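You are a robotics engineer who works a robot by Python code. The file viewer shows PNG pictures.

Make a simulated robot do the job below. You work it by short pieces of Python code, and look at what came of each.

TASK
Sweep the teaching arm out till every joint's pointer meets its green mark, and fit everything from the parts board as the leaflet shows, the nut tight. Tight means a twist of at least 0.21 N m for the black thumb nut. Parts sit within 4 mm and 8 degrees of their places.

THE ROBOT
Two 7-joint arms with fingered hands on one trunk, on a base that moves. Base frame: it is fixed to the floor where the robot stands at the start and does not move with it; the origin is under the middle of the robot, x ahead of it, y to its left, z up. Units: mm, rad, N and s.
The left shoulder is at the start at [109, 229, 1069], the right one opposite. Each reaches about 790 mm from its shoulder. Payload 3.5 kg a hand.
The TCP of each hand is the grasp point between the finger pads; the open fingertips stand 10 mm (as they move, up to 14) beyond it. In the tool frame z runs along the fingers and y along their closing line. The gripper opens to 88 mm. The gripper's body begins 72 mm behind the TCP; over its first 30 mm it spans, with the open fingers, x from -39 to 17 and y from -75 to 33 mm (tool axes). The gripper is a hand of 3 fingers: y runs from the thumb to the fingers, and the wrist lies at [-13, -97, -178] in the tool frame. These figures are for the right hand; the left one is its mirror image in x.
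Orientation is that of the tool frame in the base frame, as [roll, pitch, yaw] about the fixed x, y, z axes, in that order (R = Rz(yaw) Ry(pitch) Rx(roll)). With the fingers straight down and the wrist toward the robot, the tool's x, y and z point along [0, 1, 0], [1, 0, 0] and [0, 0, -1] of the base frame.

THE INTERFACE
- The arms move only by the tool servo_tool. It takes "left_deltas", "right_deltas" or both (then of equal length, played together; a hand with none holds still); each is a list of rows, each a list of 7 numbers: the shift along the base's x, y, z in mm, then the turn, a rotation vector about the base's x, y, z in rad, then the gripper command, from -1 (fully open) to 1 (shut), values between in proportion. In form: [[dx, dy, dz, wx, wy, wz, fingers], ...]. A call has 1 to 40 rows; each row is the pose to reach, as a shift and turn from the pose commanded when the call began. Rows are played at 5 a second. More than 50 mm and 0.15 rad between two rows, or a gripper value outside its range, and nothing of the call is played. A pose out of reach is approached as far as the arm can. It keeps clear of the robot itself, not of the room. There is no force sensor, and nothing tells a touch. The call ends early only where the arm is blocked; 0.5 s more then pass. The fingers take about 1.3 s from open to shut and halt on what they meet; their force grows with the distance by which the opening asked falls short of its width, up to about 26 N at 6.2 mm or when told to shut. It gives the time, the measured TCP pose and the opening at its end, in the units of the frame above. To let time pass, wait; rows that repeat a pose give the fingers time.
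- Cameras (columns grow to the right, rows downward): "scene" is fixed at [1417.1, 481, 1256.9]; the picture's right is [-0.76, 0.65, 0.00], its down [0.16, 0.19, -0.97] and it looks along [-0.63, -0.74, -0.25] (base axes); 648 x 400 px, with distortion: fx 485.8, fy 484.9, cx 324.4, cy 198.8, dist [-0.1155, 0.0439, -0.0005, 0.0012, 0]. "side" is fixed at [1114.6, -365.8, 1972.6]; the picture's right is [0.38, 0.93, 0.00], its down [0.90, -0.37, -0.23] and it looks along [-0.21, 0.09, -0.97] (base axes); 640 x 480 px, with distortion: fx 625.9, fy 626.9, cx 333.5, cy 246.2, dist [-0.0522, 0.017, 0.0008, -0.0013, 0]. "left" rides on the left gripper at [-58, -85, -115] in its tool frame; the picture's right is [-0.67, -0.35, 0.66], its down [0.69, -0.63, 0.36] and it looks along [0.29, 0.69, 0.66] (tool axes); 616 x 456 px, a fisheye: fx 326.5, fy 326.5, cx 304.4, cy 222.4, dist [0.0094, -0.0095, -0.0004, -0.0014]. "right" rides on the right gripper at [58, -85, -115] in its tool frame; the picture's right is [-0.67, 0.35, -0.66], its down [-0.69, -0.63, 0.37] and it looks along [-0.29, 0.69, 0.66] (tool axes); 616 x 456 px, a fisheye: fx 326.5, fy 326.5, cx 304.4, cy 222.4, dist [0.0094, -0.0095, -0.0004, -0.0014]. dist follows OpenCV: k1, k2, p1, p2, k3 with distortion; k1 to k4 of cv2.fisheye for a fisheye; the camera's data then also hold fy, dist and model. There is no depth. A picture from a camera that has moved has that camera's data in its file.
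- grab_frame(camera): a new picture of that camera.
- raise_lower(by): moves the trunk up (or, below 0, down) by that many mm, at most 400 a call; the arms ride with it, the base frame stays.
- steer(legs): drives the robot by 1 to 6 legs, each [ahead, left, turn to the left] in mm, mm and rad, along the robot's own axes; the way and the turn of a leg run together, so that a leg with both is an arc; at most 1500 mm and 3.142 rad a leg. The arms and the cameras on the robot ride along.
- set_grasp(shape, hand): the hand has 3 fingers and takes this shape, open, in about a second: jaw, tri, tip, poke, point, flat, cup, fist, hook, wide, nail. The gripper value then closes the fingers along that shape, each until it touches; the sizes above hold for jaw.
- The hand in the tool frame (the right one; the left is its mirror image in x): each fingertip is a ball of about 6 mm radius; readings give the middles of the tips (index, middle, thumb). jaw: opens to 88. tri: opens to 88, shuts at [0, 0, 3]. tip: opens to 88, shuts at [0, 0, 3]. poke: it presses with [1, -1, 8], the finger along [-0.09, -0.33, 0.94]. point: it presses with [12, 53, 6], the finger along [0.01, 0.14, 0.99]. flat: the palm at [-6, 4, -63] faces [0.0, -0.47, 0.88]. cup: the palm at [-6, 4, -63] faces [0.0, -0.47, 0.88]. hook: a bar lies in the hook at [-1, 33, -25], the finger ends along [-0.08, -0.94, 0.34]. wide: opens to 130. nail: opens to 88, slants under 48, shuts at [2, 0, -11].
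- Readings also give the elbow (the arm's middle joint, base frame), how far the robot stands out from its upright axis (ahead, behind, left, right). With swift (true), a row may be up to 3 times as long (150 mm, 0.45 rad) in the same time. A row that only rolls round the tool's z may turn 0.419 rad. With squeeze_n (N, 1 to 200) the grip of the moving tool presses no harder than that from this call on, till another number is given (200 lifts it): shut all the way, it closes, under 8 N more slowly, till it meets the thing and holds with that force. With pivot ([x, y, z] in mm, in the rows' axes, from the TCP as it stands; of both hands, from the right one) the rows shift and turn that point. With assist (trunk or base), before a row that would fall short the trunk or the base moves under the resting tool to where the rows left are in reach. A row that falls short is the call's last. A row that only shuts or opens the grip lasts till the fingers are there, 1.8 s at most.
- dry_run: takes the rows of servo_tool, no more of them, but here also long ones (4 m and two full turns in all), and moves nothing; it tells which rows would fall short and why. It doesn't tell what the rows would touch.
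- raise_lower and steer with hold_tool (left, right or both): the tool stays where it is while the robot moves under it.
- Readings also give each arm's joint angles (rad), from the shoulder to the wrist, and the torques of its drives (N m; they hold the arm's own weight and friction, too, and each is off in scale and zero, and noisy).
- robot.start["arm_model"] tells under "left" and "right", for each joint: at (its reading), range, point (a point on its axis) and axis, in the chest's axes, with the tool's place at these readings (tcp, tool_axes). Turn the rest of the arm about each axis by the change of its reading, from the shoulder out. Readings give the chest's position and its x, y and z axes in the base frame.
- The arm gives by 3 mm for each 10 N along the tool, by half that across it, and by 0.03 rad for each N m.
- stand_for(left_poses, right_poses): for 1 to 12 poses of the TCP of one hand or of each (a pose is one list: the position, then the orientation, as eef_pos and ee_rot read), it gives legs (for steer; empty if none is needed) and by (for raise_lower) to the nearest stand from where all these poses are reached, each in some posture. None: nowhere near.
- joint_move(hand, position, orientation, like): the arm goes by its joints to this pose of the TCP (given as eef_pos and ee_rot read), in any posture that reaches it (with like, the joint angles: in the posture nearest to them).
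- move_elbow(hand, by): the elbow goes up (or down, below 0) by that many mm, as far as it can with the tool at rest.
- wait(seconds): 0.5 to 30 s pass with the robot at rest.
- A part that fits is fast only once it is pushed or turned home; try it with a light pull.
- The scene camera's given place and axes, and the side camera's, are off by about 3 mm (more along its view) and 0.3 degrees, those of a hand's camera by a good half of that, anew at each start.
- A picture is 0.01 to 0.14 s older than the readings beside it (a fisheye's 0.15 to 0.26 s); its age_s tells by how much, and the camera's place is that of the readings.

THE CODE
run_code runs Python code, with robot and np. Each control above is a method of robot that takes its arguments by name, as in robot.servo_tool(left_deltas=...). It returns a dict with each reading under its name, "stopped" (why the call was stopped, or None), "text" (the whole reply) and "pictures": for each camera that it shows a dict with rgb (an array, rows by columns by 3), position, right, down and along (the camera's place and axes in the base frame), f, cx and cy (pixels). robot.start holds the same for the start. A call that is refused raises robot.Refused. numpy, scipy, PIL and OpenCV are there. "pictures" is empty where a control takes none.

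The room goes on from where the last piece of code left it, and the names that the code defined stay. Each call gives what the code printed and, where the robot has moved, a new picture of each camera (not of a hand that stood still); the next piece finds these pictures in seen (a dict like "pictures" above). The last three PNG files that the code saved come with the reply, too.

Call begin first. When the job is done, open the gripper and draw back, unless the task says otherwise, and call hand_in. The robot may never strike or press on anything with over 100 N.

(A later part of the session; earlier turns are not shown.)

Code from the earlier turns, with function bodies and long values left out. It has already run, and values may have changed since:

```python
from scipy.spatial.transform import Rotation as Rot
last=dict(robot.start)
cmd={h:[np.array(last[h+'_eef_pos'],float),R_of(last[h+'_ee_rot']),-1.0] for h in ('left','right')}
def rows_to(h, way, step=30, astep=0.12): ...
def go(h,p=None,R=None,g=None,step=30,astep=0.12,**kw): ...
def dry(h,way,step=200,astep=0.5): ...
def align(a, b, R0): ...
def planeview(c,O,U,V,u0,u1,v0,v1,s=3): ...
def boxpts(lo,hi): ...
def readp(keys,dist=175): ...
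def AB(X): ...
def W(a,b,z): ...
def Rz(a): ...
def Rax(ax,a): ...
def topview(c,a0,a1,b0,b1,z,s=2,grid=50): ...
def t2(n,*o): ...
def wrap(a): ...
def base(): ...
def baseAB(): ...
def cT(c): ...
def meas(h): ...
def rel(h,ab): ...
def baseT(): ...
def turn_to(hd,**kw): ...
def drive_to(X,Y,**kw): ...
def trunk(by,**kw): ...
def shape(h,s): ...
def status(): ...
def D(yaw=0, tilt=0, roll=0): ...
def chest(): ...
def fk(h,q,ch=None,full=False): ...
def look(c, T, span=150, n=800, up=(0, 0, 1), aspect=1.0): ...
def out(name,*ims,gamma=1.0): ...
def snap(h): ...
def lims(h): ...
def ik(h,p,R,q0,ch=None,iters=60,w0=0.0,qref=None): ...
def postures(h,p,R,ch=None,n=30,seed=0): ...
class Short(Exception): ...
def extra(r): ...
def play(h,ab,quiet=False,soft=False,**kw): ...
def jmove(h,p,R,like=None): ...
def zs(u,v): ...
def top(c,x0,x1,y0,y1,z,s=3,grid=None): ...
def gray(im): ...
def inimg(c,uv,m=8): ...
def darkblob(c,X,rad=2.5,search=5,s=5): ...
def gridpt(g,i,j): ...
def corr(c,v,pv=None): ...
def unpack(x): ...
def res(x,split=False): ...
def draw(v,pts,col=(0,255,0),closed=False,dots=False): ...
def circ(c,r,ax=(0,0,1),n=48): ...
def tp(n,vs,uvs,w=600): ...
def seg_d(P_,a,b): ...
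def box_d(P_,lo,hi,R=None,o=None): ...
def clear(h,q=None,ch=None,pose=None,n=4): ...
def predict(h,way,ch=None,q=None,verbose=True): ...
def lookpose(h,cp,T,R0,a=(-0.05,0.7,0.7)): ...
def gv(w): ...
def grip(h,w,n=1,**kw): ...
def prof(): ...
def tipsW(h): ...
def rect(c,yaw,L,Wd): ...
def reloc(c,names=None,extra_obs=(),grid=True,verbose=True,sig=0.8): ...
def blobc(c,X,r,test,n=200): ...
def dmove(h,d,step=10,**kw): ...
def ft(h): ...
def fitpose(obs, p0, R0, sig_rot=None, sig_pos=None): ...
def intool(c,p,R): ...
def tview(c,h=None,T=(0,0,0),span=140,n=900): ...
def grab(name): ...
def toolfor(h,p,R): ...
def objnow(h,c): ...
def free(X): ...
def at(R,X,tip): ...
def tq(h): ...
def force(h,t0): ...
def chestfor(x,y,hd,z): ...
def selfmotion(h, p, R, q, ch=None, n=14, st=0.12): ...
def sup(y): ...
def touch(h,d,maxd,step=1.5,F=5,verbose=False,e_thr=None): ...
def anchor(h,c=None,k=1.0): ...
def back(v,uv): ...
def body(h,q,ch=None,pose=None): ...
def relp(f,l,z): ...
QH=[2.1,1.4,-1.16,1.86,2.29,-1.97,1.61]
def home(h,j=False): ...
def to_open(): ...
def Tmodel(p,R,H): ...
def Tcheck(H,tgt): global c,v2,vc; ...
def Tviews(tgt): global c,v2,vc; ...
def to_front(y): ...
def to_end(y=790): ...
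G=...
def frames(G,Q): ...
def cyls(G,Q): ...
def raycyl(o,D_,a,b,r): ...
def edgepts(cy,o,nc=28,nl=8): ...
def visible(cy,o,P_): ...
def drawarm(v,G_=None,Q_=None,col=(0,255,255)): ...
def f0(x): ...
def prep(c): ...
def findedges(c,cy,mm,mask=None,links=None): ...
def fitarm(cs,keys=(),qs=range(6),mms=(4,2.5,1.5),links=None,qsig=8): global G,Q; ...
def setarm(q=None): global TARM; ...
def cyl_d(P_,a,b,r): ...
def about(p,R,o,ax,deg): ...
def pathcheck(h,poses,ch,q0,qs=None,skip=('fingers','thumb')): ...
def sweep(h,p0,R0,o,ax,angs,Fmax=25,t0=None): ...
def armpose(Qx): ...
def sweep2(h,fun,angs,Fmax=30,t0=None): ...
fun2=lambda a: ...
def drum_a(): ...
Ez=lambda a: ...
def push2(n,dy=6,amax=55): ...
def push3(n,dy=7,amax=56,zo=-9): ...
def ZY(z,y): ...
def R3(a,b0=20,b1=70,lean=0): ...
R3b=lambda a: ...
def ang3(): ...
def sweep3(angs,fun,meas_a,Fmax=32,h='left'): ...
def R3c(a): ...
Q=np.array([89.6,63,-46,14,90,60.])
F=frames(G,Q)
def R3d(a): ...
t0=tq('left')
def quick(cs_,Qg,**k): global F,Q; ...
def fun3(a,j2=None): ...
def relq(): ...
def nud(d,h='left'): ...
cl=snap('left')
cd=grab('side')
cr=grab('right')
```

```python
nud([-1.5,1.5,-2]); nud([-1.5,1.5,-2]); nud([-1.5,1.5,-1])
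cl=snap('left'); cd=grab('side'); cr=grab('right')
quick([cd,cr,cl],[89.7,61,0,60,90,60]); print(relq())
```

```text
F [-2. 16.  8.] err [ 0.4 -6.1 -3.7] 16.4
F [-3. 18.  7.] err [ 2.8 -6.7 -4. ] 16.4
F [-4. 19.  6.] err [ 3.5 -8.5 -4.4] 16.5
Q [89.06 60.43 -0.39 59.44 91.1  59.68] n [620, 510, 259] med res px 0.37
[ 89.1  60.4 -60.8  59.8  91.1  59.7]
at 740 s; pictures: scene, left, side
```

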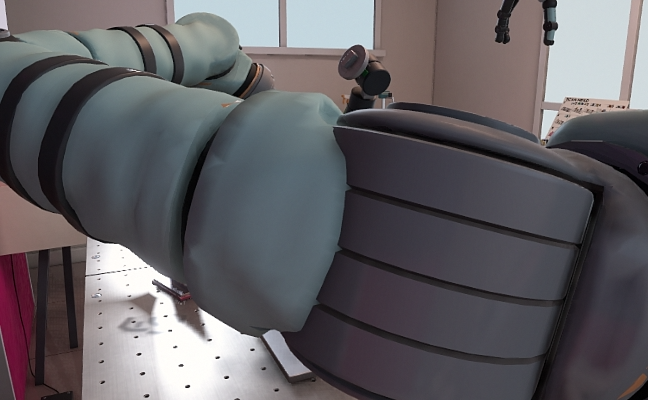

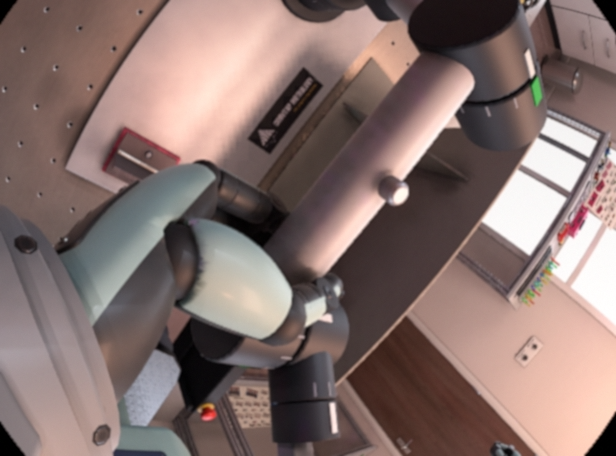

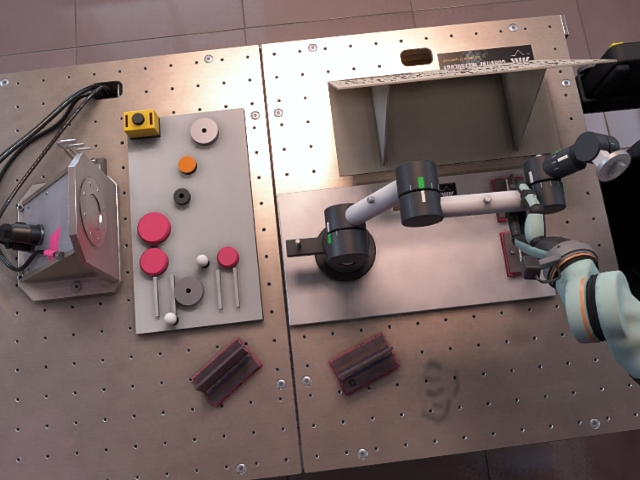

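```python
nud([-1.5,-2,0.5]); nud([-1.5,-1,0.5])
cd=grab('side'); cr=grab('right'); quick([cd,cr],Q); print(relq())
nud([4.5,-5,-3.5])
grip('left',62,2)
t0=tq('left')
dmove('left',[0,-4,-5],step=4)
dmove('left',[30,0,0],step=10); print(force('left',t0)); dmove('left',[50,0,0],step=20)
cl=snap('left'); cd=grab('side'); cr=grab('right')
quick([cd,cr,cl],Q); print(relq())
out('a',drawarm(look(cl,F['W'],260,700)),drawarm(look(cr,F['W'],300,700)))
```

```text
F [-6. 16.  8.] err [ 2.5 -6.4 -5.1] 16.7
F [-8. 13.  8.] err [ 4.3 -5.9 -4.7] 16.7
Q [89.46 60.32 -0.36 59.34 89.92 60.16] n [625, 525] med res px 0.26
[ 89.5  60.3 -60.7  59.7  89.9  60.2]
F [-1.  1.  6.] err [ 0.9 -1.6 -3. ] 16.5
left at [ 933.84  231.34 1190.2 ] err [-0.41  1.29  0.48] rerr [ 0.15  0.04 -0.2 ] w 61.9 t 743.0
left at [ 935.54  225.38 1183.8 ] err [ 1.29 -0.67 -0.92] rerr [ 0.26  0.04 -0.15] w 61.9 t 743.7
left at [ 964.03  226.84 1184.8 ] err [-0.22  0.78  0.08] rerr [ 0.32  0.04 -0.09] w 61.9 t 744.8
[-0.51  0.63 -0.34]
left at [1015.61  226.45 1183.3 ] err [ 1.36  0.39 -1.42] rerr [ 0.32  0.1  -0.04] w 61.9 t 745.8
Q [89.49 60.28 -0.39 59.6  90.27 59.97] n [626, 524, 419] med res px 0.37
[ 89.5  60.3 -60.7  60.   90.3  60. ]
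at 746 s; pictures: scene, right, left, side, a.png
```

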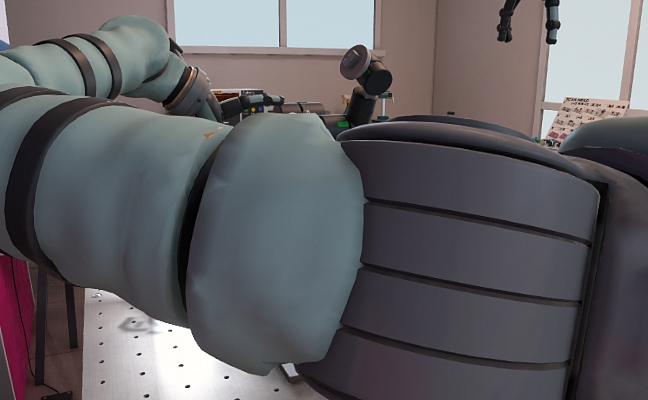

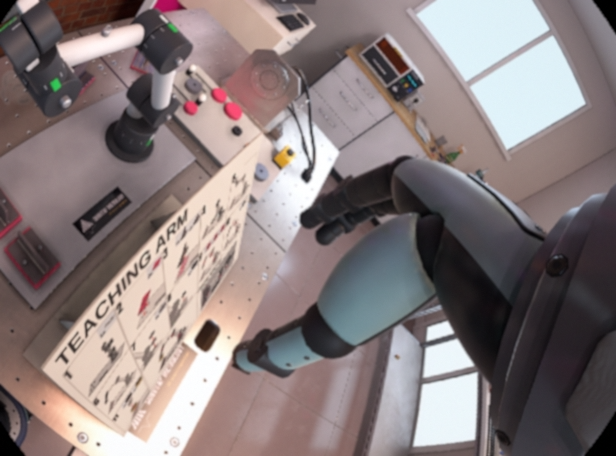

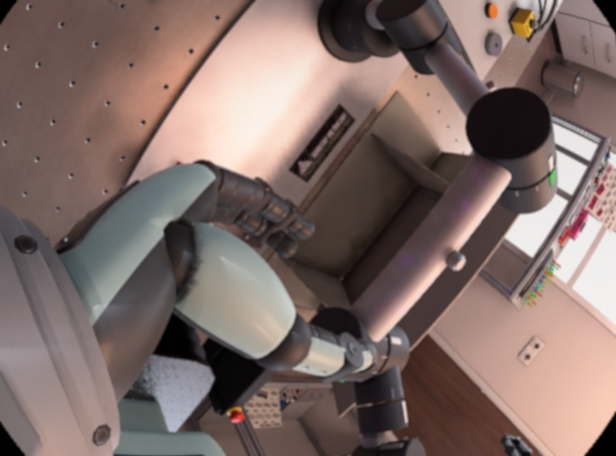

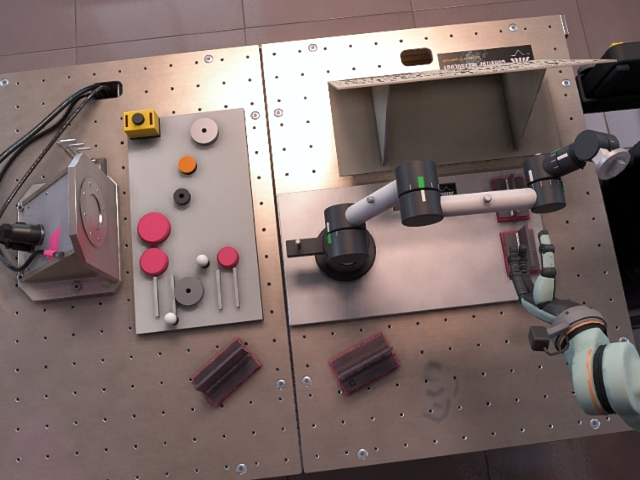

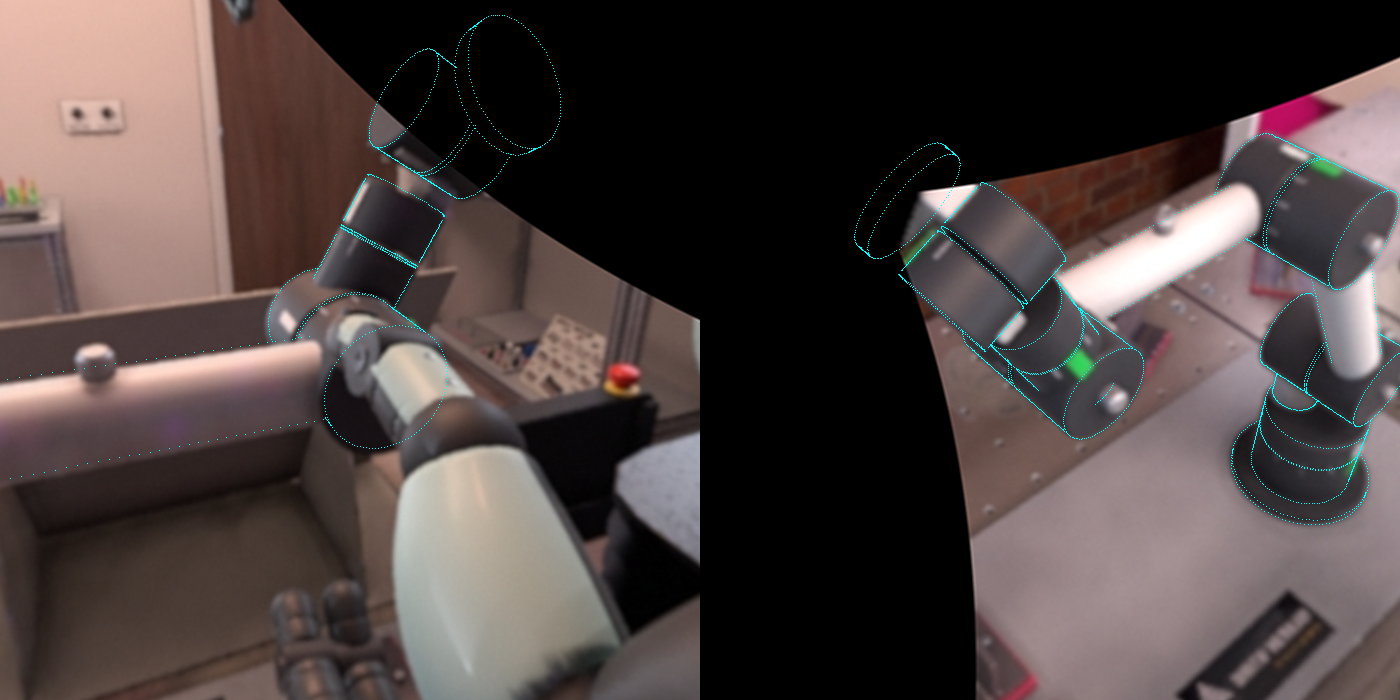

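```python
def patheval(h,poses,ch,qs=None,q0=None,skip=('fingers','thumb'),w=0.3):
    q=np.array(QH if q0 is None else q0,float); worst={}; L=lims(h); mm=9; me=0; qq=[]
    for i,(p,R) in enumerate(poses):
        if qs is not None: setarm(qs[i])
        q,e,pts=ik(h,p,R,q,ch,60 if i==0 else 20,1.0 if i==0 else w); me=max(me,e); mm=min(mm,np.minimum(q-L[:,0],L[:,1]-q).min()); qq.append(q)
        for d,k,o in clear(h,q,ch,n=99):
            if not(o=='tarm' and k in skip): worst[k,o]=min(worst.get((k,o),999),d)
    setarm()
    return round(me,1),round(mm,2),sorted([(d,)+k for k,d in worst.items()])[:2],qq[0].round(1),qq[-1].round(1)
Qs=Q.copy()
def q4(a): return Qs+np.array([0,0,0,-a,0,0])
def pose4(a,phi,sg):
    f_=frames(G,q4(a)); ph=np.radians(phi)
    return f_['C6'],ZY(-(np.cos(ph)*f_['a5']-np.sin(ph)*f_['n']),sg*f_['a6'])
angs=np.arange(0,121,15)
for zc in (1175,1280):
  ch=chestfor(884.5,774,-88.2,zc)
  for sg in (1,-1):
    for phi in (0,30,60,80,100):
        print(zc,sg,phi,*patheval('left',[pose4(a,phi,sg) for a in angs],ch,[q4(a) for a in angs]))
```

```text
1175 1 0 609.2 0.0 [(-11, 'palm', 'tarm'), (32, 'cam', 'tarm')] [ 2.2  0.9 -1.4  2.1  1.7 -1.9  2.3] [ 3.  -0.4 -2.6  2.   2.2 -1.8  3. ]
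1175 1 30 25.0 0.0 [(-45, 'wrist', 'tees'), (-42, 'fore', 'tees')] [ 1.7  1.1 -0.9  2.2  1.3 -1.5  2.2] [ 1.1  0.6 -1.4  1.3 -1.6 -2.1  3. ]
1175 1 60 0.0 0.13 [(-9, 'cam', 'tees'), (8, 'fore', 'table')] [ 1.2  1.  -0.6  2.3  0.9 -0.9  2. ] [ 0.7  0.2 -0.3  1.3 -1.   1.8 -0.1]
1175 1 80 0.0 0.3 [(10, 'palm', 'tarm'), (20, 'cam', 'tees')] [ 1.   0.9 -0.5  2.2  0.8 -0.5  1.9] [ 0.9  0.5 -0.6  1.3 -0.9  1.8 -0.1]
1175 1 100 0.0 0.46 [(13, 'palm', 'tarm'), (43, 'wrist', 'tarm')] [ 0.9  0.8 -0.5  2.1  0.9 -0.1  1.6] [ 1.2  0.6 -0.9  1.2 -0.9  1.9 -0. ]
1175 -1 0 1607.1 0.0 [(-75, 'fingers', 'table'), (-64, 'thumb', 'table')] [ 2.6 -0.3 -2.4  0.3  2.9 -2.9  3. ] [ 3.   0.7 -0.6  0.   1.5 -1.6 -3. ]
1175 -1 30 1173.1 0.0 [(73, 'palm', 'tarm'), (116, 'thumb', 'leaflet')] [ 2.4 -0.2 -1.8  0.2  2.9 -2.9  3. ] [ 3.   0.1 -0.2  0.   2.1 -1.8 -3. ]
1175 -1 60 1322.0 0.0 [(94, 'fore', 'tarm'), (101, 'palm', 'tarm')] [ 2.4  0.1 -1.5  0.1  2.9 -2.9  3. ] [ 3.   0.1  0.2  0.   2.3 -1.7 -3. ]
1175 -1 80 1189.5 0.0 [(92, 'fore', 'tarm'), (97, 'palm', 'tarm')] [ 2.2  0.3 -1.2  0.4  2.9 -2.9  3. ] [ 3.   0.2  0.2  0.   2.3 -1.8 -3. ]
1175 -1 100 1319.0 0.0 [(292, 'upper', 'tarm'), (296, 'upper', 'desk')] [ 3.   0.1  0.1  0.   2.9 -2.9  2.1] [ 3.   0.8 -0.1  0.   1.8 -1.8 -3. ]
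1280 1 0 404.0 0.0 [(-42, 'fore', 'tees'), (-41, 'wrist', 'tees')] [ 1.8  0.8 -1.4  2.2  1.4 -2.   2.4] [ 0.8 -0.2 -0.3  0.3 -1.6 -2.9  3. ]
1280 1 30 246.1 0.0 [(-43, 'wrist', 'tees'), (-40, 'fore', 'tees')] [ 1.3  0.9 -0.9  2.3  0.9 -1.5  2.1] [ 0.9  0.2 -1.1  0.6 -1.6 -2.6  3. ]
1280 1 60 0.0 0.28 [(-9, 'cam', 'tees'), (12, 'palm', 'tarm')] [ 0.9  0.9 -0.7  2.2  0.6 -0.7  1.9] [ 0.8  0.2 -0.5  0.7 -1.2  2.3 -0.8]
1280 1 80 0.0 0.47 [(10, 'palm', 'tarm'), (20, 'cam', 'tees')] [ 0.8  0.8 -0.7  2.   0.5 -0.2  1.8] [ 1.   0.3 -0.8  0.7 -1.1  2.3 -0.6]
1280 1 100 0.0 0.45 [(13, 'palm', 'tarm'), (43, 'wrist', 'tarm')] [ 0.8  0.8 -0.8  1.9  0.7  0.3  1.5] [ 1.2  0.4 -1.   0.6 -1.2  2.4 -0.6]
1280 -1 0 1452.9 0.0 [(-78, 'fore', 'table'), (-72, 'wrist', 'table')] [ 2.  -0.3 -2.   0.1  2.9 -2.9  3. ] [ 3.   0.6 -0.5  0.   1.7 -1.7 -3. ]
1280 -1 30 1347.4 0.0 [(71, 'palm', 'tarm'), (101, 'wrist', 'tarm')] [ 2.1 -0.2 -1.9  0.   2.9 -2.9  3. ] [ 3.  -0.4  0.1  0.   2.9 -2.7 -3. ]
1280 -1 60 1371.8 0.0 [(364, 'upper', 'tarm'), (382, 'thumb', 'leaflet')] [ 3.  -0.4 -0.1  0.   2.8 -2.7 -0.7] [ 3.   0.5  0.4  0.   2.4 -1.9 -3. ]
1280 -1 80 1229.3 0.0 [(369, 'upper', 'tarm'), (390, 'upper', 'desk')] [ 3.  -0.2  0.1  0.   2.6 -2.6 -0.8] [ 3.   0.6  0.1  0.   2.1 -1.7 -3. ]
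1280 -1 100 1397.6 0.0 [(365, 'upper', 'tarm'), (390, 'upper', 'desk')] [ 3.   0.1 -0.1  0.   2.4 -2.3 -0.7] [ 3.   0.3  0.1  0.   2.  -1.1 -3. ]
at 746 s; pictures: none, as the robot has not moved
```

```python
for phi in (85,95):
    q=np.array(last['left_joint angles'])
    p,R=pose4(0,phi,1)
    q=predict('left',[(cmd['left'][0]+[40,30,40],None),(p-R[:,2]*110,R),(p,R)]) if False else None
    way=[(cmd['left'][0]+[40,30,40],None),(p-R[:,2]*110,R)]
    q=predict('left',way)
    for a in angs:
        p,R=pose4(a,phi,1); setarm(q4(a)); q,e,pts=ik('left',p,R,q,None,30); print(a,round(e,1),q.round(2),pts[3].round(),[c for c in clear('left',q,n=9) if not(c[1] in('fingers','thumb') and c[2]=='tarm')][:3])
    setarm()
```

```text
pred left err 0.0 margin 0.0 q [ 0.71  1.15 -0.22  2.11  1.96 -0.29  0.78] elbow [1380.26  582.66 1091.09] [(47, 'fingers', 'tarm'), (59, 'thumb', 'tarm'), (109, 'palm', 'tarm'), (146, 'wrist', 'tarm')]
0 0.0 [ 1.46  1.26 -1.19  2.17  2.24  0.43  0.28] [1351.  520. 1220.] [(10, 'palm', 'tarm'), (51, 'wrist', 'tarm'), (88, 'cam', 'tarm')]
15 0.0 [ 1.24  1.19 -1.04  2.18  1.85  0.47  0.27] [1353.  520. 1172.] [(10, 'palm', 'tarm'), (51, 'wrist', 'tarm'), (88, 'cam', 'tarm')]
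30 0.0 [ 1.08  1.11 -0.95  2.15  1.35  0.52  0.39] [1349.  522. 1128.] [(10, 'palm', 'tarm'), (51, 'wrist', 'tarm'), (88, 'cam', 'tarm')]
45 0.0 [ 1.04  1.06 -0.98  2.06  0.91  0.69  0.44] [1342.  520. 1110.] [(10, 'palm', 'tarm'), (51, 'wrist', 'tarm'), (88, 'cam', 'tarm')]
60 0.0 [ 1.03  1.01 -1.03  1.95  0.56  0.9   0.38] [1332.  513. 1098.] [(10, 'palm', 'tarm'), (51, 'wrist', 'tarm'), (88, 'cam', 'tarm')]
75 0.0 [ 1.04  0.94 -1.05  1.8   0.27  1.12  0.28] [1317.  503. 1088.] [(10, 'palm', 'tarm'), (51, 'wrist', 'tarm'), (88, 'cam', 'tarm')]
90 0.0 [ 1.06  0.87 -1.04  1.63 -0.    1.33  0.14] [1298.  491. 1080.] [(10, 'palm', 'tarm'), (51, 'wrist', 'tarm'), (56, 'cam', 'tees')]
105 0.0 [ 1.1   0.79 -1.03  1.44 -0.26  1.56 -0.05] [1276.  476. 1078.] [(10, 'palm', 'tarm'), (36, 'cam', 'tees'), (51, 'wrist', 'tarm')]
120 0.0 [ 1.16  0.71 -1.02  1.25 -0.51  1.78 -0.27] [1252.  461. 1083.] [(10, 'palm', 'tarm'), (30, 'cam', 'tees'), (51, 'wrist', 'tarm')]
pred left err 0.0 margin 0.0 q [ 0.63  0.82 -0.09  2.02  2.15 -0.49  0.57] elbow [1326.99  568.11 1009.75] [(47, 'fingers', 'tarm'), (59, 'thumb', 'tarm'), (97, 'upper', 'table'), (104, 'fore', 'table')]
0 0.0 [ 1.15  1.1  -0.88  2.1   1.98  0.3   0.51] [1342.  511. 1142.] [(12, 'palm', 'tarm'), (50, 'wrist', 'tarm'), (88, 'cam', 'tarm')]
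15 0.0 [ 0.93  0.94 -0.67  2.07  1.15  0.22  0.99] [1326.  518. 1074.] [(12, 'palm', 'tarm'), (50, 'wrist', 'tarm'), (88, 'cam', 'tarm')]
30 0.0 [ 1.    0.99 -0.85  2.02  0.83  0.56  0.91] [1332.  516. 1093.] [(12, 'palm', 'tarm'), (50, 'wrist', 'tarm'), (88, 'cam', 'tarm')]
45 0.0 [ 1.01  0.97 -0.91  1.93  0.53  0.79  0.82] [1325.  511. 1088.] [(12, 'palm', 'tarm'), (50, 'wrist', 'tarm'), (88, 'cam', 'tarm')]
60 0.0 [ 1.02  0.92 -0.94  1.81  0.25  1.02  0.7 ] [1314.  503. 1081.] [(12, 'palm', 'tarm'), (50, 'wrist', 'tarm'), (88, 'cam', 'tarm')]
75 0.0 [ 1.04  0.85 -0.95  1.67 -0.01  1.24  0.55] [1298.  493. 1075.] [(12, 'palm', 'tarm'), (50, 'wrist', 'tarm'), (88, 'cam', 'tarm')]
90 0.0 [ 1.07  0.79 -0.94  1.51 -0.25  1.46  0.36] [1280.  481. 1074.] [(12, 'palm', 'tarm'), (50, 'wrist', 'tarm'), (66, 'cam', 'tees')]
105 0.0 [ 1.12  0.73 -0.94  1.35 -0.49  1.68  0.14] [1260.  467. 1078.] [(12, 'palm', 'tarm'), (50, 'wrist', 'tarm'), (52, 'cam', 'tees')]
120 0.0 [ 1.2   0.67 -0.94  1.19 -0.71  1.87 -0.12] [1240.  453. 1089.] [(12, 'palm', 'tarm'), (50, 'wrist', 'tarm'), (52, 'cam', 'tees')]
at 746 s; pictures: none, as the robot has not moved
```

```python
PH=90
p,R=pose4(0,PH,1)
w1_=(np.array([1065,270,1230.]),Rot.from_matrix([cmd['left'][1],R]).mean().as_matrix())
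way=[w1_,(p-R[:,2]*110,R)]
predict('left',way)
dry('left',way+[pose4(a,PH,1) for a in angs])
```

```text
pred left err 0.0 margin 0.2 q [ 0.66  0.99 -0.16  2.07  2.09 -0.38  0.64] elbow [1357.69  574.71 1049.1 ] [(45, 'fingers', 'tarm'), (50, 'thumb', 'tarm'), (104, 'palm', 'tarm'), (138, 'wrist', 'tarm')]
left hand would fall short: row 10, 11, 12, 13 (row 10: joint 5, 7 at its end (1 is at the shoulder); short by 8.0 mm and 2.443 rad; another posture of the arm reaches the last pose; with assist the robot looks for a place from which the rows are in reach)
left fingertips at the last pose, as now bent (base frame): [[971.0, 79.0, 1119.0], [969.0, 72.0, 1131.0], [952.0, 14.0, 1086.0]]
at 746 s; pictures: scene, side
```

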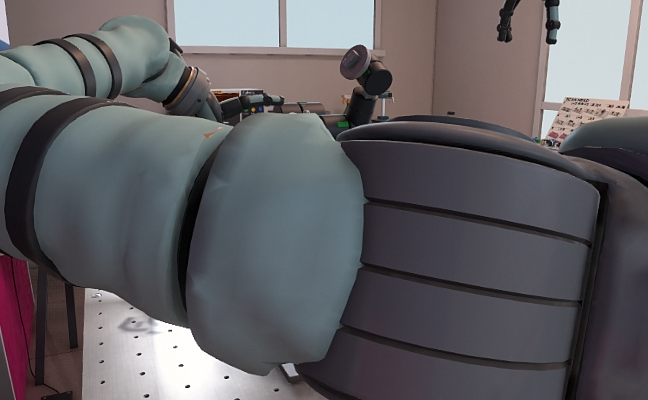

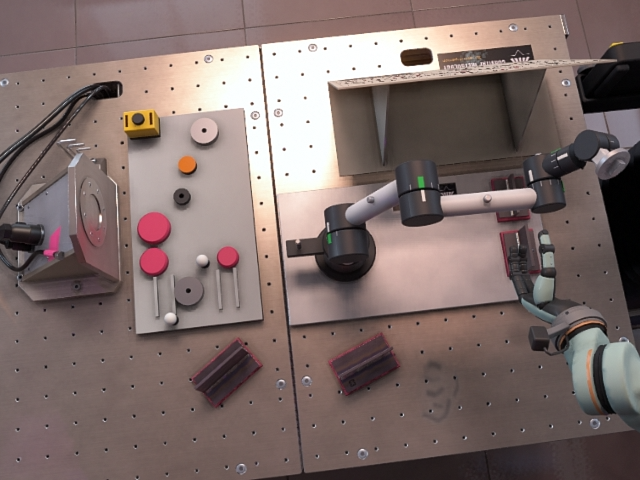

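```python
def scan(h,posef,angs,ch,qf,q0=None,w=0.3):
    q=np.array(QH if q0 is None else q0,float); L=lims(h); o=[]
    for i,a in enumerate(angs):
        setarm(qf(a)); p,R=posef(a); q,e,pts=ik(h,p,R,q,ch,60 if i==0 else 20,1.0 if i==0 else w)
        c=[c for c in clear(h,q,ch,n=9) if not(c[1] in('fingers','thumb','palm') and c[2]=='tarm')][0]
        o.append(f"{a}:{'X' if e>2 else ''}m{np.minimum(q-L[:,0],L[:,1]-q).min():.1f}/q6{q[5]:.1f}/c{c[0]}")
    setarm(); return ' '.join(o)
for zc in (1175,1290):
  ch=chestfor(884.5,774,-88.2,zc)
  for phi in (60,90,110):
    print(zc,'B',phi,scan('left',lambda a:pose4(a,phi,-1),[120,90,75,60,45,30],ch,q4))
  for phi in (0,25,50):
    print(zc,'A',phi,scan('left',lambda a:pose4(a,phi,1),[0,15,30,45,60,75,90],ch,q4))
```

```text
1175 B 60 120:m0.3/q6-0.9/c50 90:Xm0.0/q6-2.2/c50 75:Xm0.0/q6-2.3/c18 60:Xm0.0/q6-1.4/c56 45:Xm0.0/q6-0.5/c51 30:Xm0.0/q6-0.9/c52
1175 B 90 120:m0.4/q6-0.8/c50 90:m0.2/q6-1.1/c50 75:m0.1/q6-1.1/c50 60:m0.0/q6-1.1/c50 45:m0.0/q6-1.2/c50 30:Xm0.0/q6-1.4/c54
1175 B 110 120:m0.4/q6-0.6/c46 90:m0.5/q6-1.0/c46 75:m0.2/q6-1.2/c46 60:m0.0/q6-1.4/c46 45:Xm0.0/q6-1.8/c44 30:Xm0.0/q6-2.0/c48
1175 A 0 0:m0.4/q6-1.9/c57 15:m0.2/q6-2.1/c57 30:Xm0.0/q6-2.7/c57 45:Xm0.0/q6-2.2/c60 60:Xm0.0/q6-2.0/c77 75:Xm0.0/q6-2.0/c54 90:Xm0.0/q6-1.9/c44
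1175 A 25 0:m0.3/q6-1.6/c51 15:m0.1/q6-1.7/c51 30:Xm0.0/q6-1.9/c42 45:Xm0.0/q6-1.9/c43 60:m0.1/q6-1.8/c51 75:m0.3/q6-1.8/c51 90:m0.4/q6-1.9/c42
1175 A 50 0:m0.2/q6-1.1/c51 15:m0.1/q6-1.1/c51 30:m0.0/q6-1.0/c51 45:m0.1/q6-0.7/c51 60:m0.2/q6-0.2/c51 75:m0.4/q60.7/c42 90:m0.4/q61.1/c14
1290 B 60 120:m0.6/q6-0.2/c50 90:m0.2/q6-1.3/c50 75:Xm0.0/q6-2.1/c50 60:Xm0.0/q6-2.3/c53 45:Xm0.0/q6-1.4/c54 30:Xm0.0/q6-0.6/c50
1290 B 90 120:m0.6/q6-0.4/c50 90:m0.5/q6-0.8/c50 75:m0.4/q6-0.9/c50 60:m0.3/q6-1.0/c50 45:m0.2/q6-1.2/c50 30:m0.0/q6-1.4/c50
1290 B 110 120:m0.6/q6-0.5/c46 90:m0.6/q6-0.8/c46 75:m0.4/q6-1.1/c46 60:m0.1/q6-1.3/c46 45:Xm0.0/q6-1.6/c46 30:Xm0.0/q6-2.0/c43
1290 A 0 0:m0.4/q6-2.0/c57 15:m0.2/q6-2.3/c57 30:m0.2/q6-2.7/c57 45:m0.2/q6-2.7/c57 60:m0.3/q6-2.6/c57 75:m0.3/q6-2.5/c57 90:m0.1/q6-2.4/c34
1290 A 25 0:m0.2/q6-1.6/c51 15:m0.1/q6-1.6/c51 30:m0.1/q6-1.6/c51 45:m0.2/q6-1.5/c51 60:m0.4/q6-1.5/c51 75:m0.3/q6-1.6/c51 90:m0.1/q6-1.8/c42
1290 A 50 0:m0.3/q6-0.9/c51 15:m0.2/q6-0.8/c51 30:m0.2/q6-0.6/c51 45:m0.4/q6-0.1/c51 60:m0.4/q60.6/c51 75:m0.4/q61.1/c51 90:m0.4/q61.4/c33
at 746 s; pictures: none, as the robot has not moved
```

```python
for y_,zc in ((850,1290),(900,1290),(850,1350)):
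  ch=chestfor(884.5,y_,-88.2,zc)
  for phi in (80,95):
    print(y_,zc,'B',phi,scan('left',lambda a:pose4(a,phi,-1),[120,90,75,60,45,30],ch,q4))
  for phi in (0,20):
    print(y_,zc,'A',phi,scan('left',lambda a:pose4(a,phi,1),[0,15,30,45,60,75,90],ch,q4))
```

```text
850 1290 B 80 120:m0.9/q60.1/c50 90:m0.5/q6-0.5/c50 75:m0.4/q6-0.7/c50 60:m0.3/q6-0.9/c50 45:m0.2/q6-1.1/c50 30:m0.0/q6-1.4/c50
850 1290 B 95 120:m0.9/q6-0.4/c50 90:m0.7/q6-0.7/c50 75:m0.5/q6-0.9/c50 60:m0.3/q6-1.2/c50 45:m0.1/q6-1.5/c50 30:Xm0.0/q6-1.9/c51
850 1290 A 0 0:m0.6/q6-1.8/c57 15:m0.5/q6-2.0/c57 30:m0.4/q6-2.1/c57 45:m0.5/q6-2.2/c57 60:m0.4/q6-2.2/c57 75:m0.2/q6-2.2/c57 90:Xm0.0/q6-2.2/c34
850 1290 A 20 0:m0.5/q6-1.4/c51 15:m0.4/q6-1.5/c51 30:m0.4/q6-1.5/c51 45:m0.5/q6-1.4/c51 60:m0.5/q6-1.5/c51 75:m0.2/q6-1.6/c51 90:Xm0.0/q6-1.8/c42
900 1290 B 80 120:m0.9/q6-0.5/c50 90:m0.8/q6-0.6/c50 75:m0.6/q6-0.8/c50 60:m0.4/q6-1.0/c50 45:m0.2/q6-1.3/c50 30:m0.0/q6-1.6/c50
900 1290 B 95 120:m0.9/q6-0.7/c50 90:m0.7/q6-1.0/c50 75:m0.5/q6-1.2/c50 60:m0.3/q6-1.4/c50 45:m0.1/q6-1.7/c50 30:Xm0.0/q6-2.2/c51
900 1290 A 0 0:m0.8/q6-1.6/c57 15:m0.7/q6-1.7/c57 30:m0.6/q6-1.9/c57 45:m0.6/q6-2.0/c57 60:m0.4/q6-2.0/c57 75:m0.2/q6-2.0/c57 90:Xm0.0/q6-2.1/c34
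900 1290 A 20 0:m0.8/q6-1.2/c51 15:m0.6/q6-1.3/c51 30:m0.6/q6-1.3/c51 45:m0.6/q6-1.2/c51 60:m0.5/q6-1.3/c51 75:m0.1/q6-1.5/c51 90:Xm0.0/q6-1.9/c41
850 1350 B 80 120:m0.9/q60.3/c50 90:m0.8/q6-0.2/c50 75:m0.7/q6-0.4/c50 60:m0.5/q6-0.7/c50 45:m0.3/q6-1.0/c50 30:m0.0/q6-1.3/c50
850 1350 B 95 120:m1.0/q6-0.5/c50 90:m0.8/q6-0.8/c50 75:m0.6/q6-1.0/c50 60:m0.4/q6-1.2/c50 45:m0.2/q6-1.5/c50 30:m0.0/q6-1.8/c50
850 1350 A 0 0:m0.6/q6-1.8/c57 15:m0.5/q6-1.9/c57 30:m0.5/q6-2.0/c57 45:m0.5/q6-2.1/c57 60:m0.4/q6-2.1/c57 75:m0.1/q6-2.1/c57 90:Xm0.0/q6-2.2/c35
850 1350 A 20 0:m0.6/q6-1.3/c51 15:m0.5/q6-1.4/c51 30:m0.5/q6-1.3/c51 45:m0.6/q6-1.3/c51 60:m0.4/q6-1.4/c51 75:m0.1/q6-1.6/c51 90:Xm0.0/q6-2.0/c36
at 746 s; pictures: none, as the robot has not moved
```

```python
way=[(np.array([1080,260,1260.]),None),(np.array([1090,330,1330.]),D(-90,20))]
predict('left',way)
play('left',rows_to('left',way))
trunk(115); drive_to(884,890); anchor('left'); status()
p,R=pose4(0,10,1)
way=[(p-R[:,2]*110,R)]
predict('left',way+[(p,R)])
dry('left',way+[pose4(a,10,1) for a in (0,15,30,45,60,68)])
```

```text
pred left err 11.9 margin 0.0 q [ 1.78  1.26 -0.62  2.03  2.09 -2.22  1.84] elbow [1333.32  529.44 1299.36] [(49, 'fingers', 'tarm'), (64, 'thumb', 'tarm'), (112, 'palm', 'tarm'), (151, 'wrist', 'tarm')]
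left at [1090.76  329.88 1328.5 ] err [ 0.76 -0.12 -1.5 ] rerr [-0.09 -0.06  0.31] w 61.9 t 751.2
chest [ 882.18  794.83 1288.8 ] [-365.0, 90.0]
base [882.83 890.78 -88.21]
left [1090.75  452.98 1446.2 ] w 61.9 jaw elbow [1337.54  705.5  1449.1 ] q [1.888, 1.339, -0.965, 1.969, 1.951, -1.857, 1.641]
right [ 681.22  455.85 1429.8 ] w 72.3 jaw elbow [ 443.37  695.27 1475.6 ] q [2.075, 1.368, -1.222, 1.843, 2.238, -1.899, 1.571]
base [882.83 890.78 -88.21] chest [ 881.19  917.34 1289.5 ] [-364.0, 90.0]
pred left err 0.0 margin 0.52 q [ 1.53  0.73 -1.18  1.74  0.95 -1.43  1.89] elbow [1225.23  585.14 1331.14] [(3, 'fingers', 'tarm'), (8, 'thumb', 'tarm'), (16, 'palm', 'tarm'), (53, 'wrist', 'tarm')]
every row is in reach
left fingertips at the last pose, as now bent (base frame): [[971.0, 86.0, 1204.0], [984.0, 80.0, 1205.0], [972.0, 74.0, 1130.0]]
at 755 s; pictures: scene, right, left, side
```

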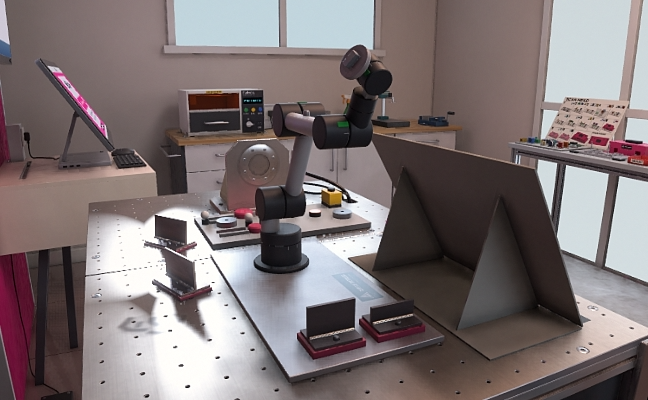

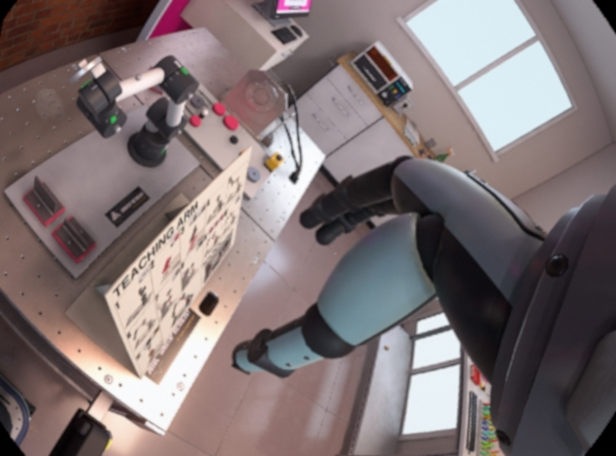

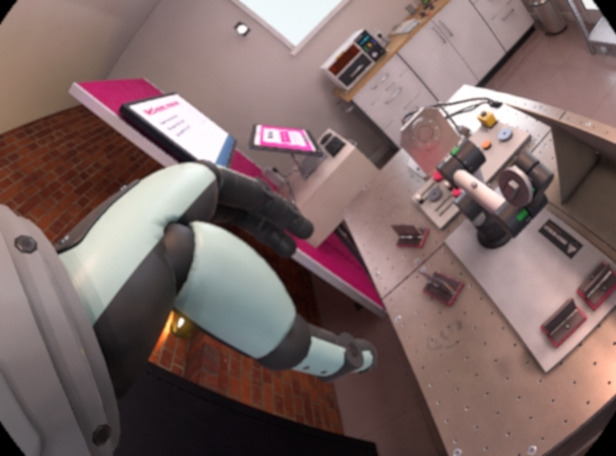

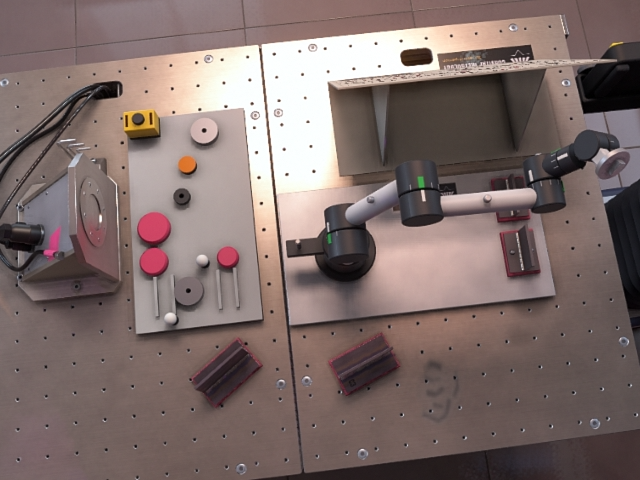

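```python
cs=grab('scene'); cd=grab('side'); cl=grab('left'); cr=grab('right')
quick([cs,cd,cl,cr],Q); print(relq()); Qs=Q.copy()
def poseA(a):
    p,R=pose4(a,4,1); return p-R[:,0]*1.5-R[:,2]*3,R
p,R=poseA(0)
go('left',p-R[:,2]*100,R,gv(72)); t0=tq('left')
go('left',p-R[:,2]*45,step=20)
cl=snap('left'); cs=grab('scene'); cd=grab('side')
out('a',drawarm(look(cl,F['C6'],200,600)),drawarm(look(cs,F['C6'],200,600)),drawarm(look(cd,F['C6'],200,600)))
```

```text
Q [89.41 60.25 -0.72 59.4  90.66 60.3 ] n [646, 618, 447, 588] med res px 0.38
[ 89.4  60.2 -61.   60.1  90.7  60.3]
left at [ 921.91  353.24 1341.6 ] err [ 0.14 -7.89 -3.34] rerr [0.17 0.11 0.01] w 71.9 t 757.6
left at [ 918.73  326.44 1296.8 ] err [ 1.08 -6.8  -0.92] rerr [0.17 0.11 0.01] w 71.9 t 758.6
at 759 s; pictures: scene, right, left, side, a.png
```

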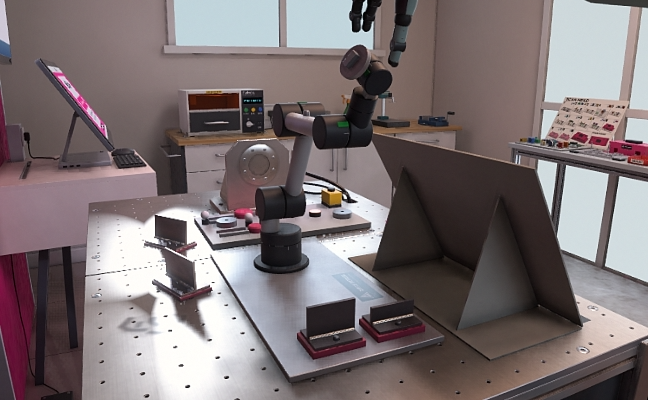

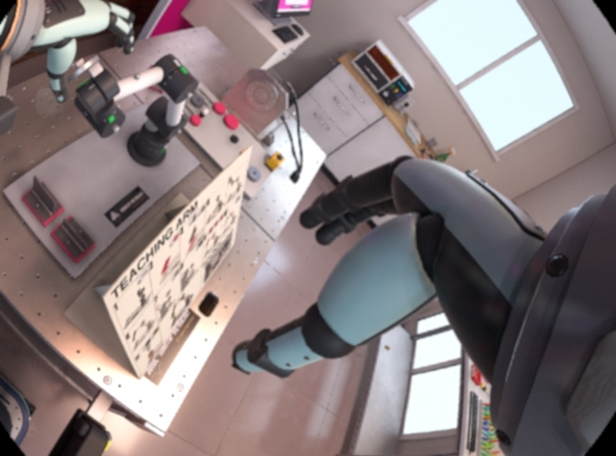

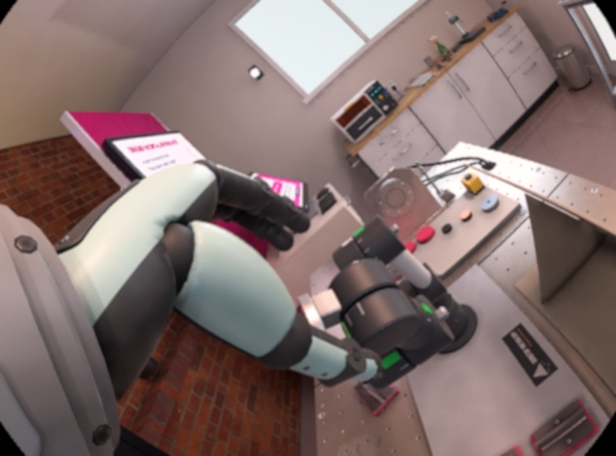

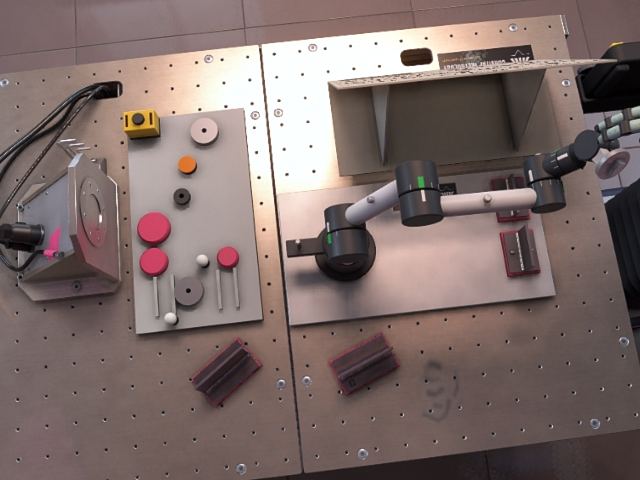

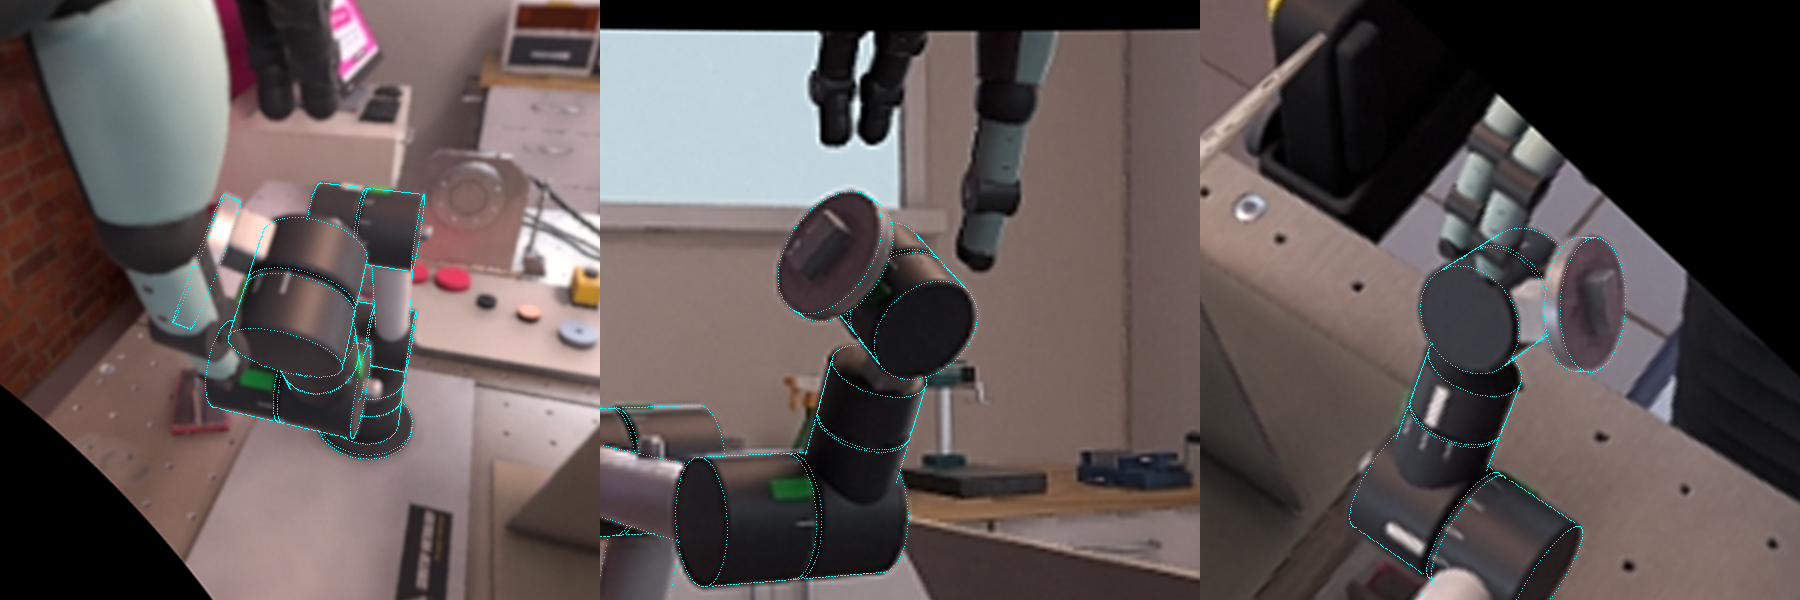

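```python
anchor('left',cl)
p,R=poseA(0)
go('left',p-R[:,2]*40,R); t0=tq('left')
go('left',p-R[:,2]*15,step=12); go('left',p,step=8); print(force('left',t0))
t0=tq('left')
grip('left',20,2,squeeze_n=20); ft('left'); print(force('left',t0))
def aA():
    tw=tipsW('left'); c=(tw[:2].mean(0)+tw[2])/2-F['W']
    return 59.4-np.degrees(np.arctan2(c[2],c[1])), np.hypot(c[1],c[2])
print(aA())
sweep3([3,6,9,12,16,20],poseA,aA,Fmax=22)
cs=grab('scene'); cd=grab('side'); cl=grab('left'); cr=grab('right')
quick([cs,cd,cr],q4(aA()[0])); print(relq())
out('a',drawarm(look(cl,F['C6'],200,600)),drawarm(look(cs,F['W'],300,600)))
```

```text
left at [ 917.06  330.12 1293.1 ] err [-0.22 -0.58 -0.32] rerr [-0.08 -0.51  0.08] w 71.9 t 759.7
left at [ 914.78  317.31 1271.9 ] err [-0.62 -0.72 -0.05] rerr [ 0.21 -0.41  0.01] w 71.9 t 760.6
left at [ 912.82  310.3  1257.6 ] err [-1.45 -0.12 -1.47] rerr [ 0.21 -0.41  0.01] w 71.9 t 761.4
[0.42 0.86 0.65]
left at [ 913.88  309.88 1258.8 ] err [-0.39 -0.55 -0.27] rerr [ 0.04 -0.34 -0.1 ] w 33.5 t 763.1
left tips [[-5.1, 23.8, 2.4], [8.9, 23.9, 3.4], [0.5, -24.9, 2.2]] w 33.5 tq [17.3, 4.64, 4.99, 0.82, -0.09, 0.26, 0.06]
[1.58 6.34 0.14]
(np.float64(0.226584298705653), np.float64(87.6866515587438))
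3 [ 2.9 87.3] F [ 1.  5. -1.] Ft 4.8 err [-1.8 -0.6 -0.5] w 33.1
6 [ 7.7 86.8] F [ 1.  3. -5.] Ft 5.3 err [-1.3  0.  -1.6] w 32.2
9 [10.3 87.1] F [ 2.  7. -1.] Ft 6.3 err [-1.6 -0.3 -1. ] w 32.2
12 [12.2 88.3] F [ 1.  6. -1.] Ft 4.9 err [-1.6 -0.7  1. ] w 32.2
16 [16.6 88.5] F [ 1.  5. -2.] Ft 4.8 err [-1.5 -0.1  0.8] w 32.2
20 [21.4 87.9] F [ 3.  8. -2.] Ft 6.6 err [-0.8  0.2 -0.5] w 32.2
Q [89.5  59.72 -1.03 40.53 92.18 60.34] n [590, 607, 589] med res px 0.32
[ 89.5  59.7 -60.7  41.6  92.2  60.3]
at 767 s; pictures: scene, left, side, a.png
```

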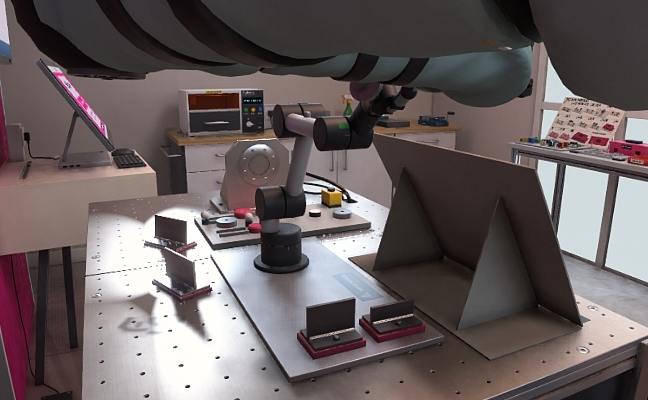

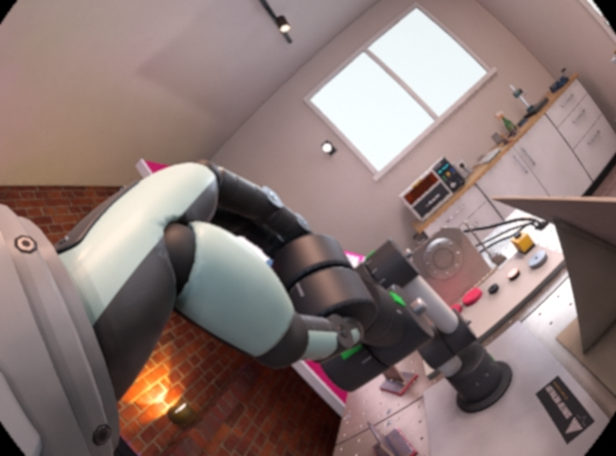

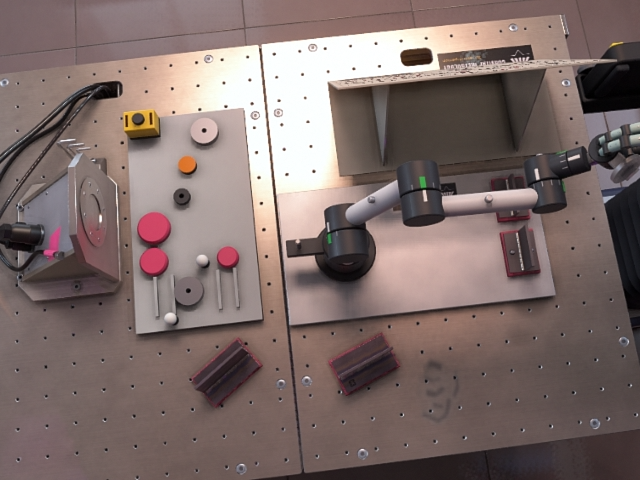

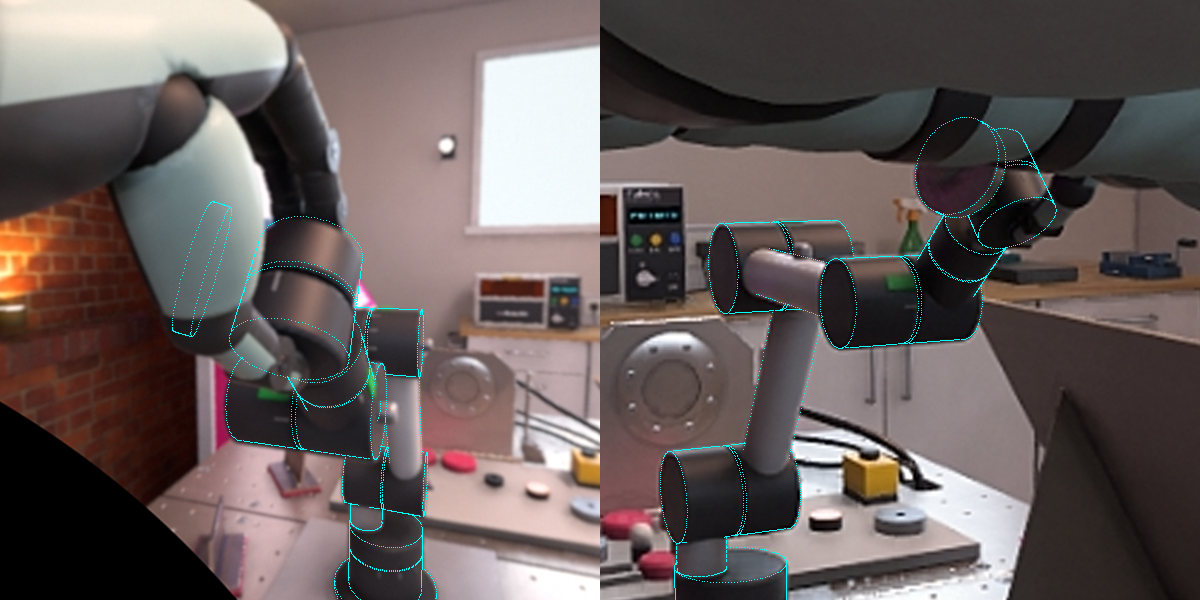

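```python
sweep3([25,30,34,38,42,46,50,55,60,62],poseA,aA,Fmax=22)
cs=grab('scene'); cd=grab('side'); cl=grab('left'); cr=grab('right')
quick([cd,cr],q4(aA()[0])); print(relq()); status()
out('a',drawarm(look(cr,F['W'],400,600)),drawarm(look(cs,F['W'],300,600)))
```

```text
25 [25.2 88.6] F [ 2.  8. -0.] Ft 4.8 err [-1.   1.3 -0.4] w 32.2
30 [30.4 87.2] F [ 2.  9. -0.] Ft 5.0 err [-2.8  0.3 -1.4] w 32.2
34 [33.4 88.3] F [ 4. 13. -2.] Ft 7.7 err [-2.5  0.7  0.5] w 32.2
38 [37.8 87.2] F [ 6. 14. -2.] Ft 7.3 err [-2.2  0.1 -0.4] w 32.2
42 [42. 88.] F [ 7. 13. -3.] Ft 7.1 err [ 0.4  1.  -0.3] w 32.2
46 [46.4 87. ] F [ 7. 14. -3.] Ft 6.5 err [-0.8  0.4 -1. ] w 32.2
50 [50.2 87.8] F [ 4. 13. -4.] Ft 6.1 err [-0.8  1.2 -0.7] w 32.2
55 [54.9 88.2] F [ 3.  7. -3.] Ft 3.8 err [-2.6  1.4 -0.6] w 32.2
60 [59.2 88.3] F [ 3.  8. -3.] Ft 3.2 err [-0.7  1.5  0.5] w 32.2
62 [61.9 88. ] F [ 1.  8. -5.] Ft 4.5 err [-0.2  1.5 -0.3] w 32.2
Q [89.5  59.61 -0.69 -1.97 88.7  60.95] n [617, 621] med res px 0.26
[ 89.5  59.6 -60.3  -1.3  88.7  60.9]
left [ 914.58  356.35 1176.6 ] w 32.2 jaw elbow [1196.44  587.56 1195.9 ] q [1.196, 0.506, -1.637, 1.656, -0.374, -2.086, 2.714]
right [ 681.04  449.87 1428.5 ] w 72.3 jaw elbow [ 441.83  697.75 1475.9 ] q [2.084, 1.37, -1.227, 1.843, 2.244, -1.901, 1.573]
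base [882.77 890.24 -88.21] chest [ 881.57  910.9  1287.9 ] [-364.0, 90.0]
at 774 s; pictures: scene, left, side, a.png
```

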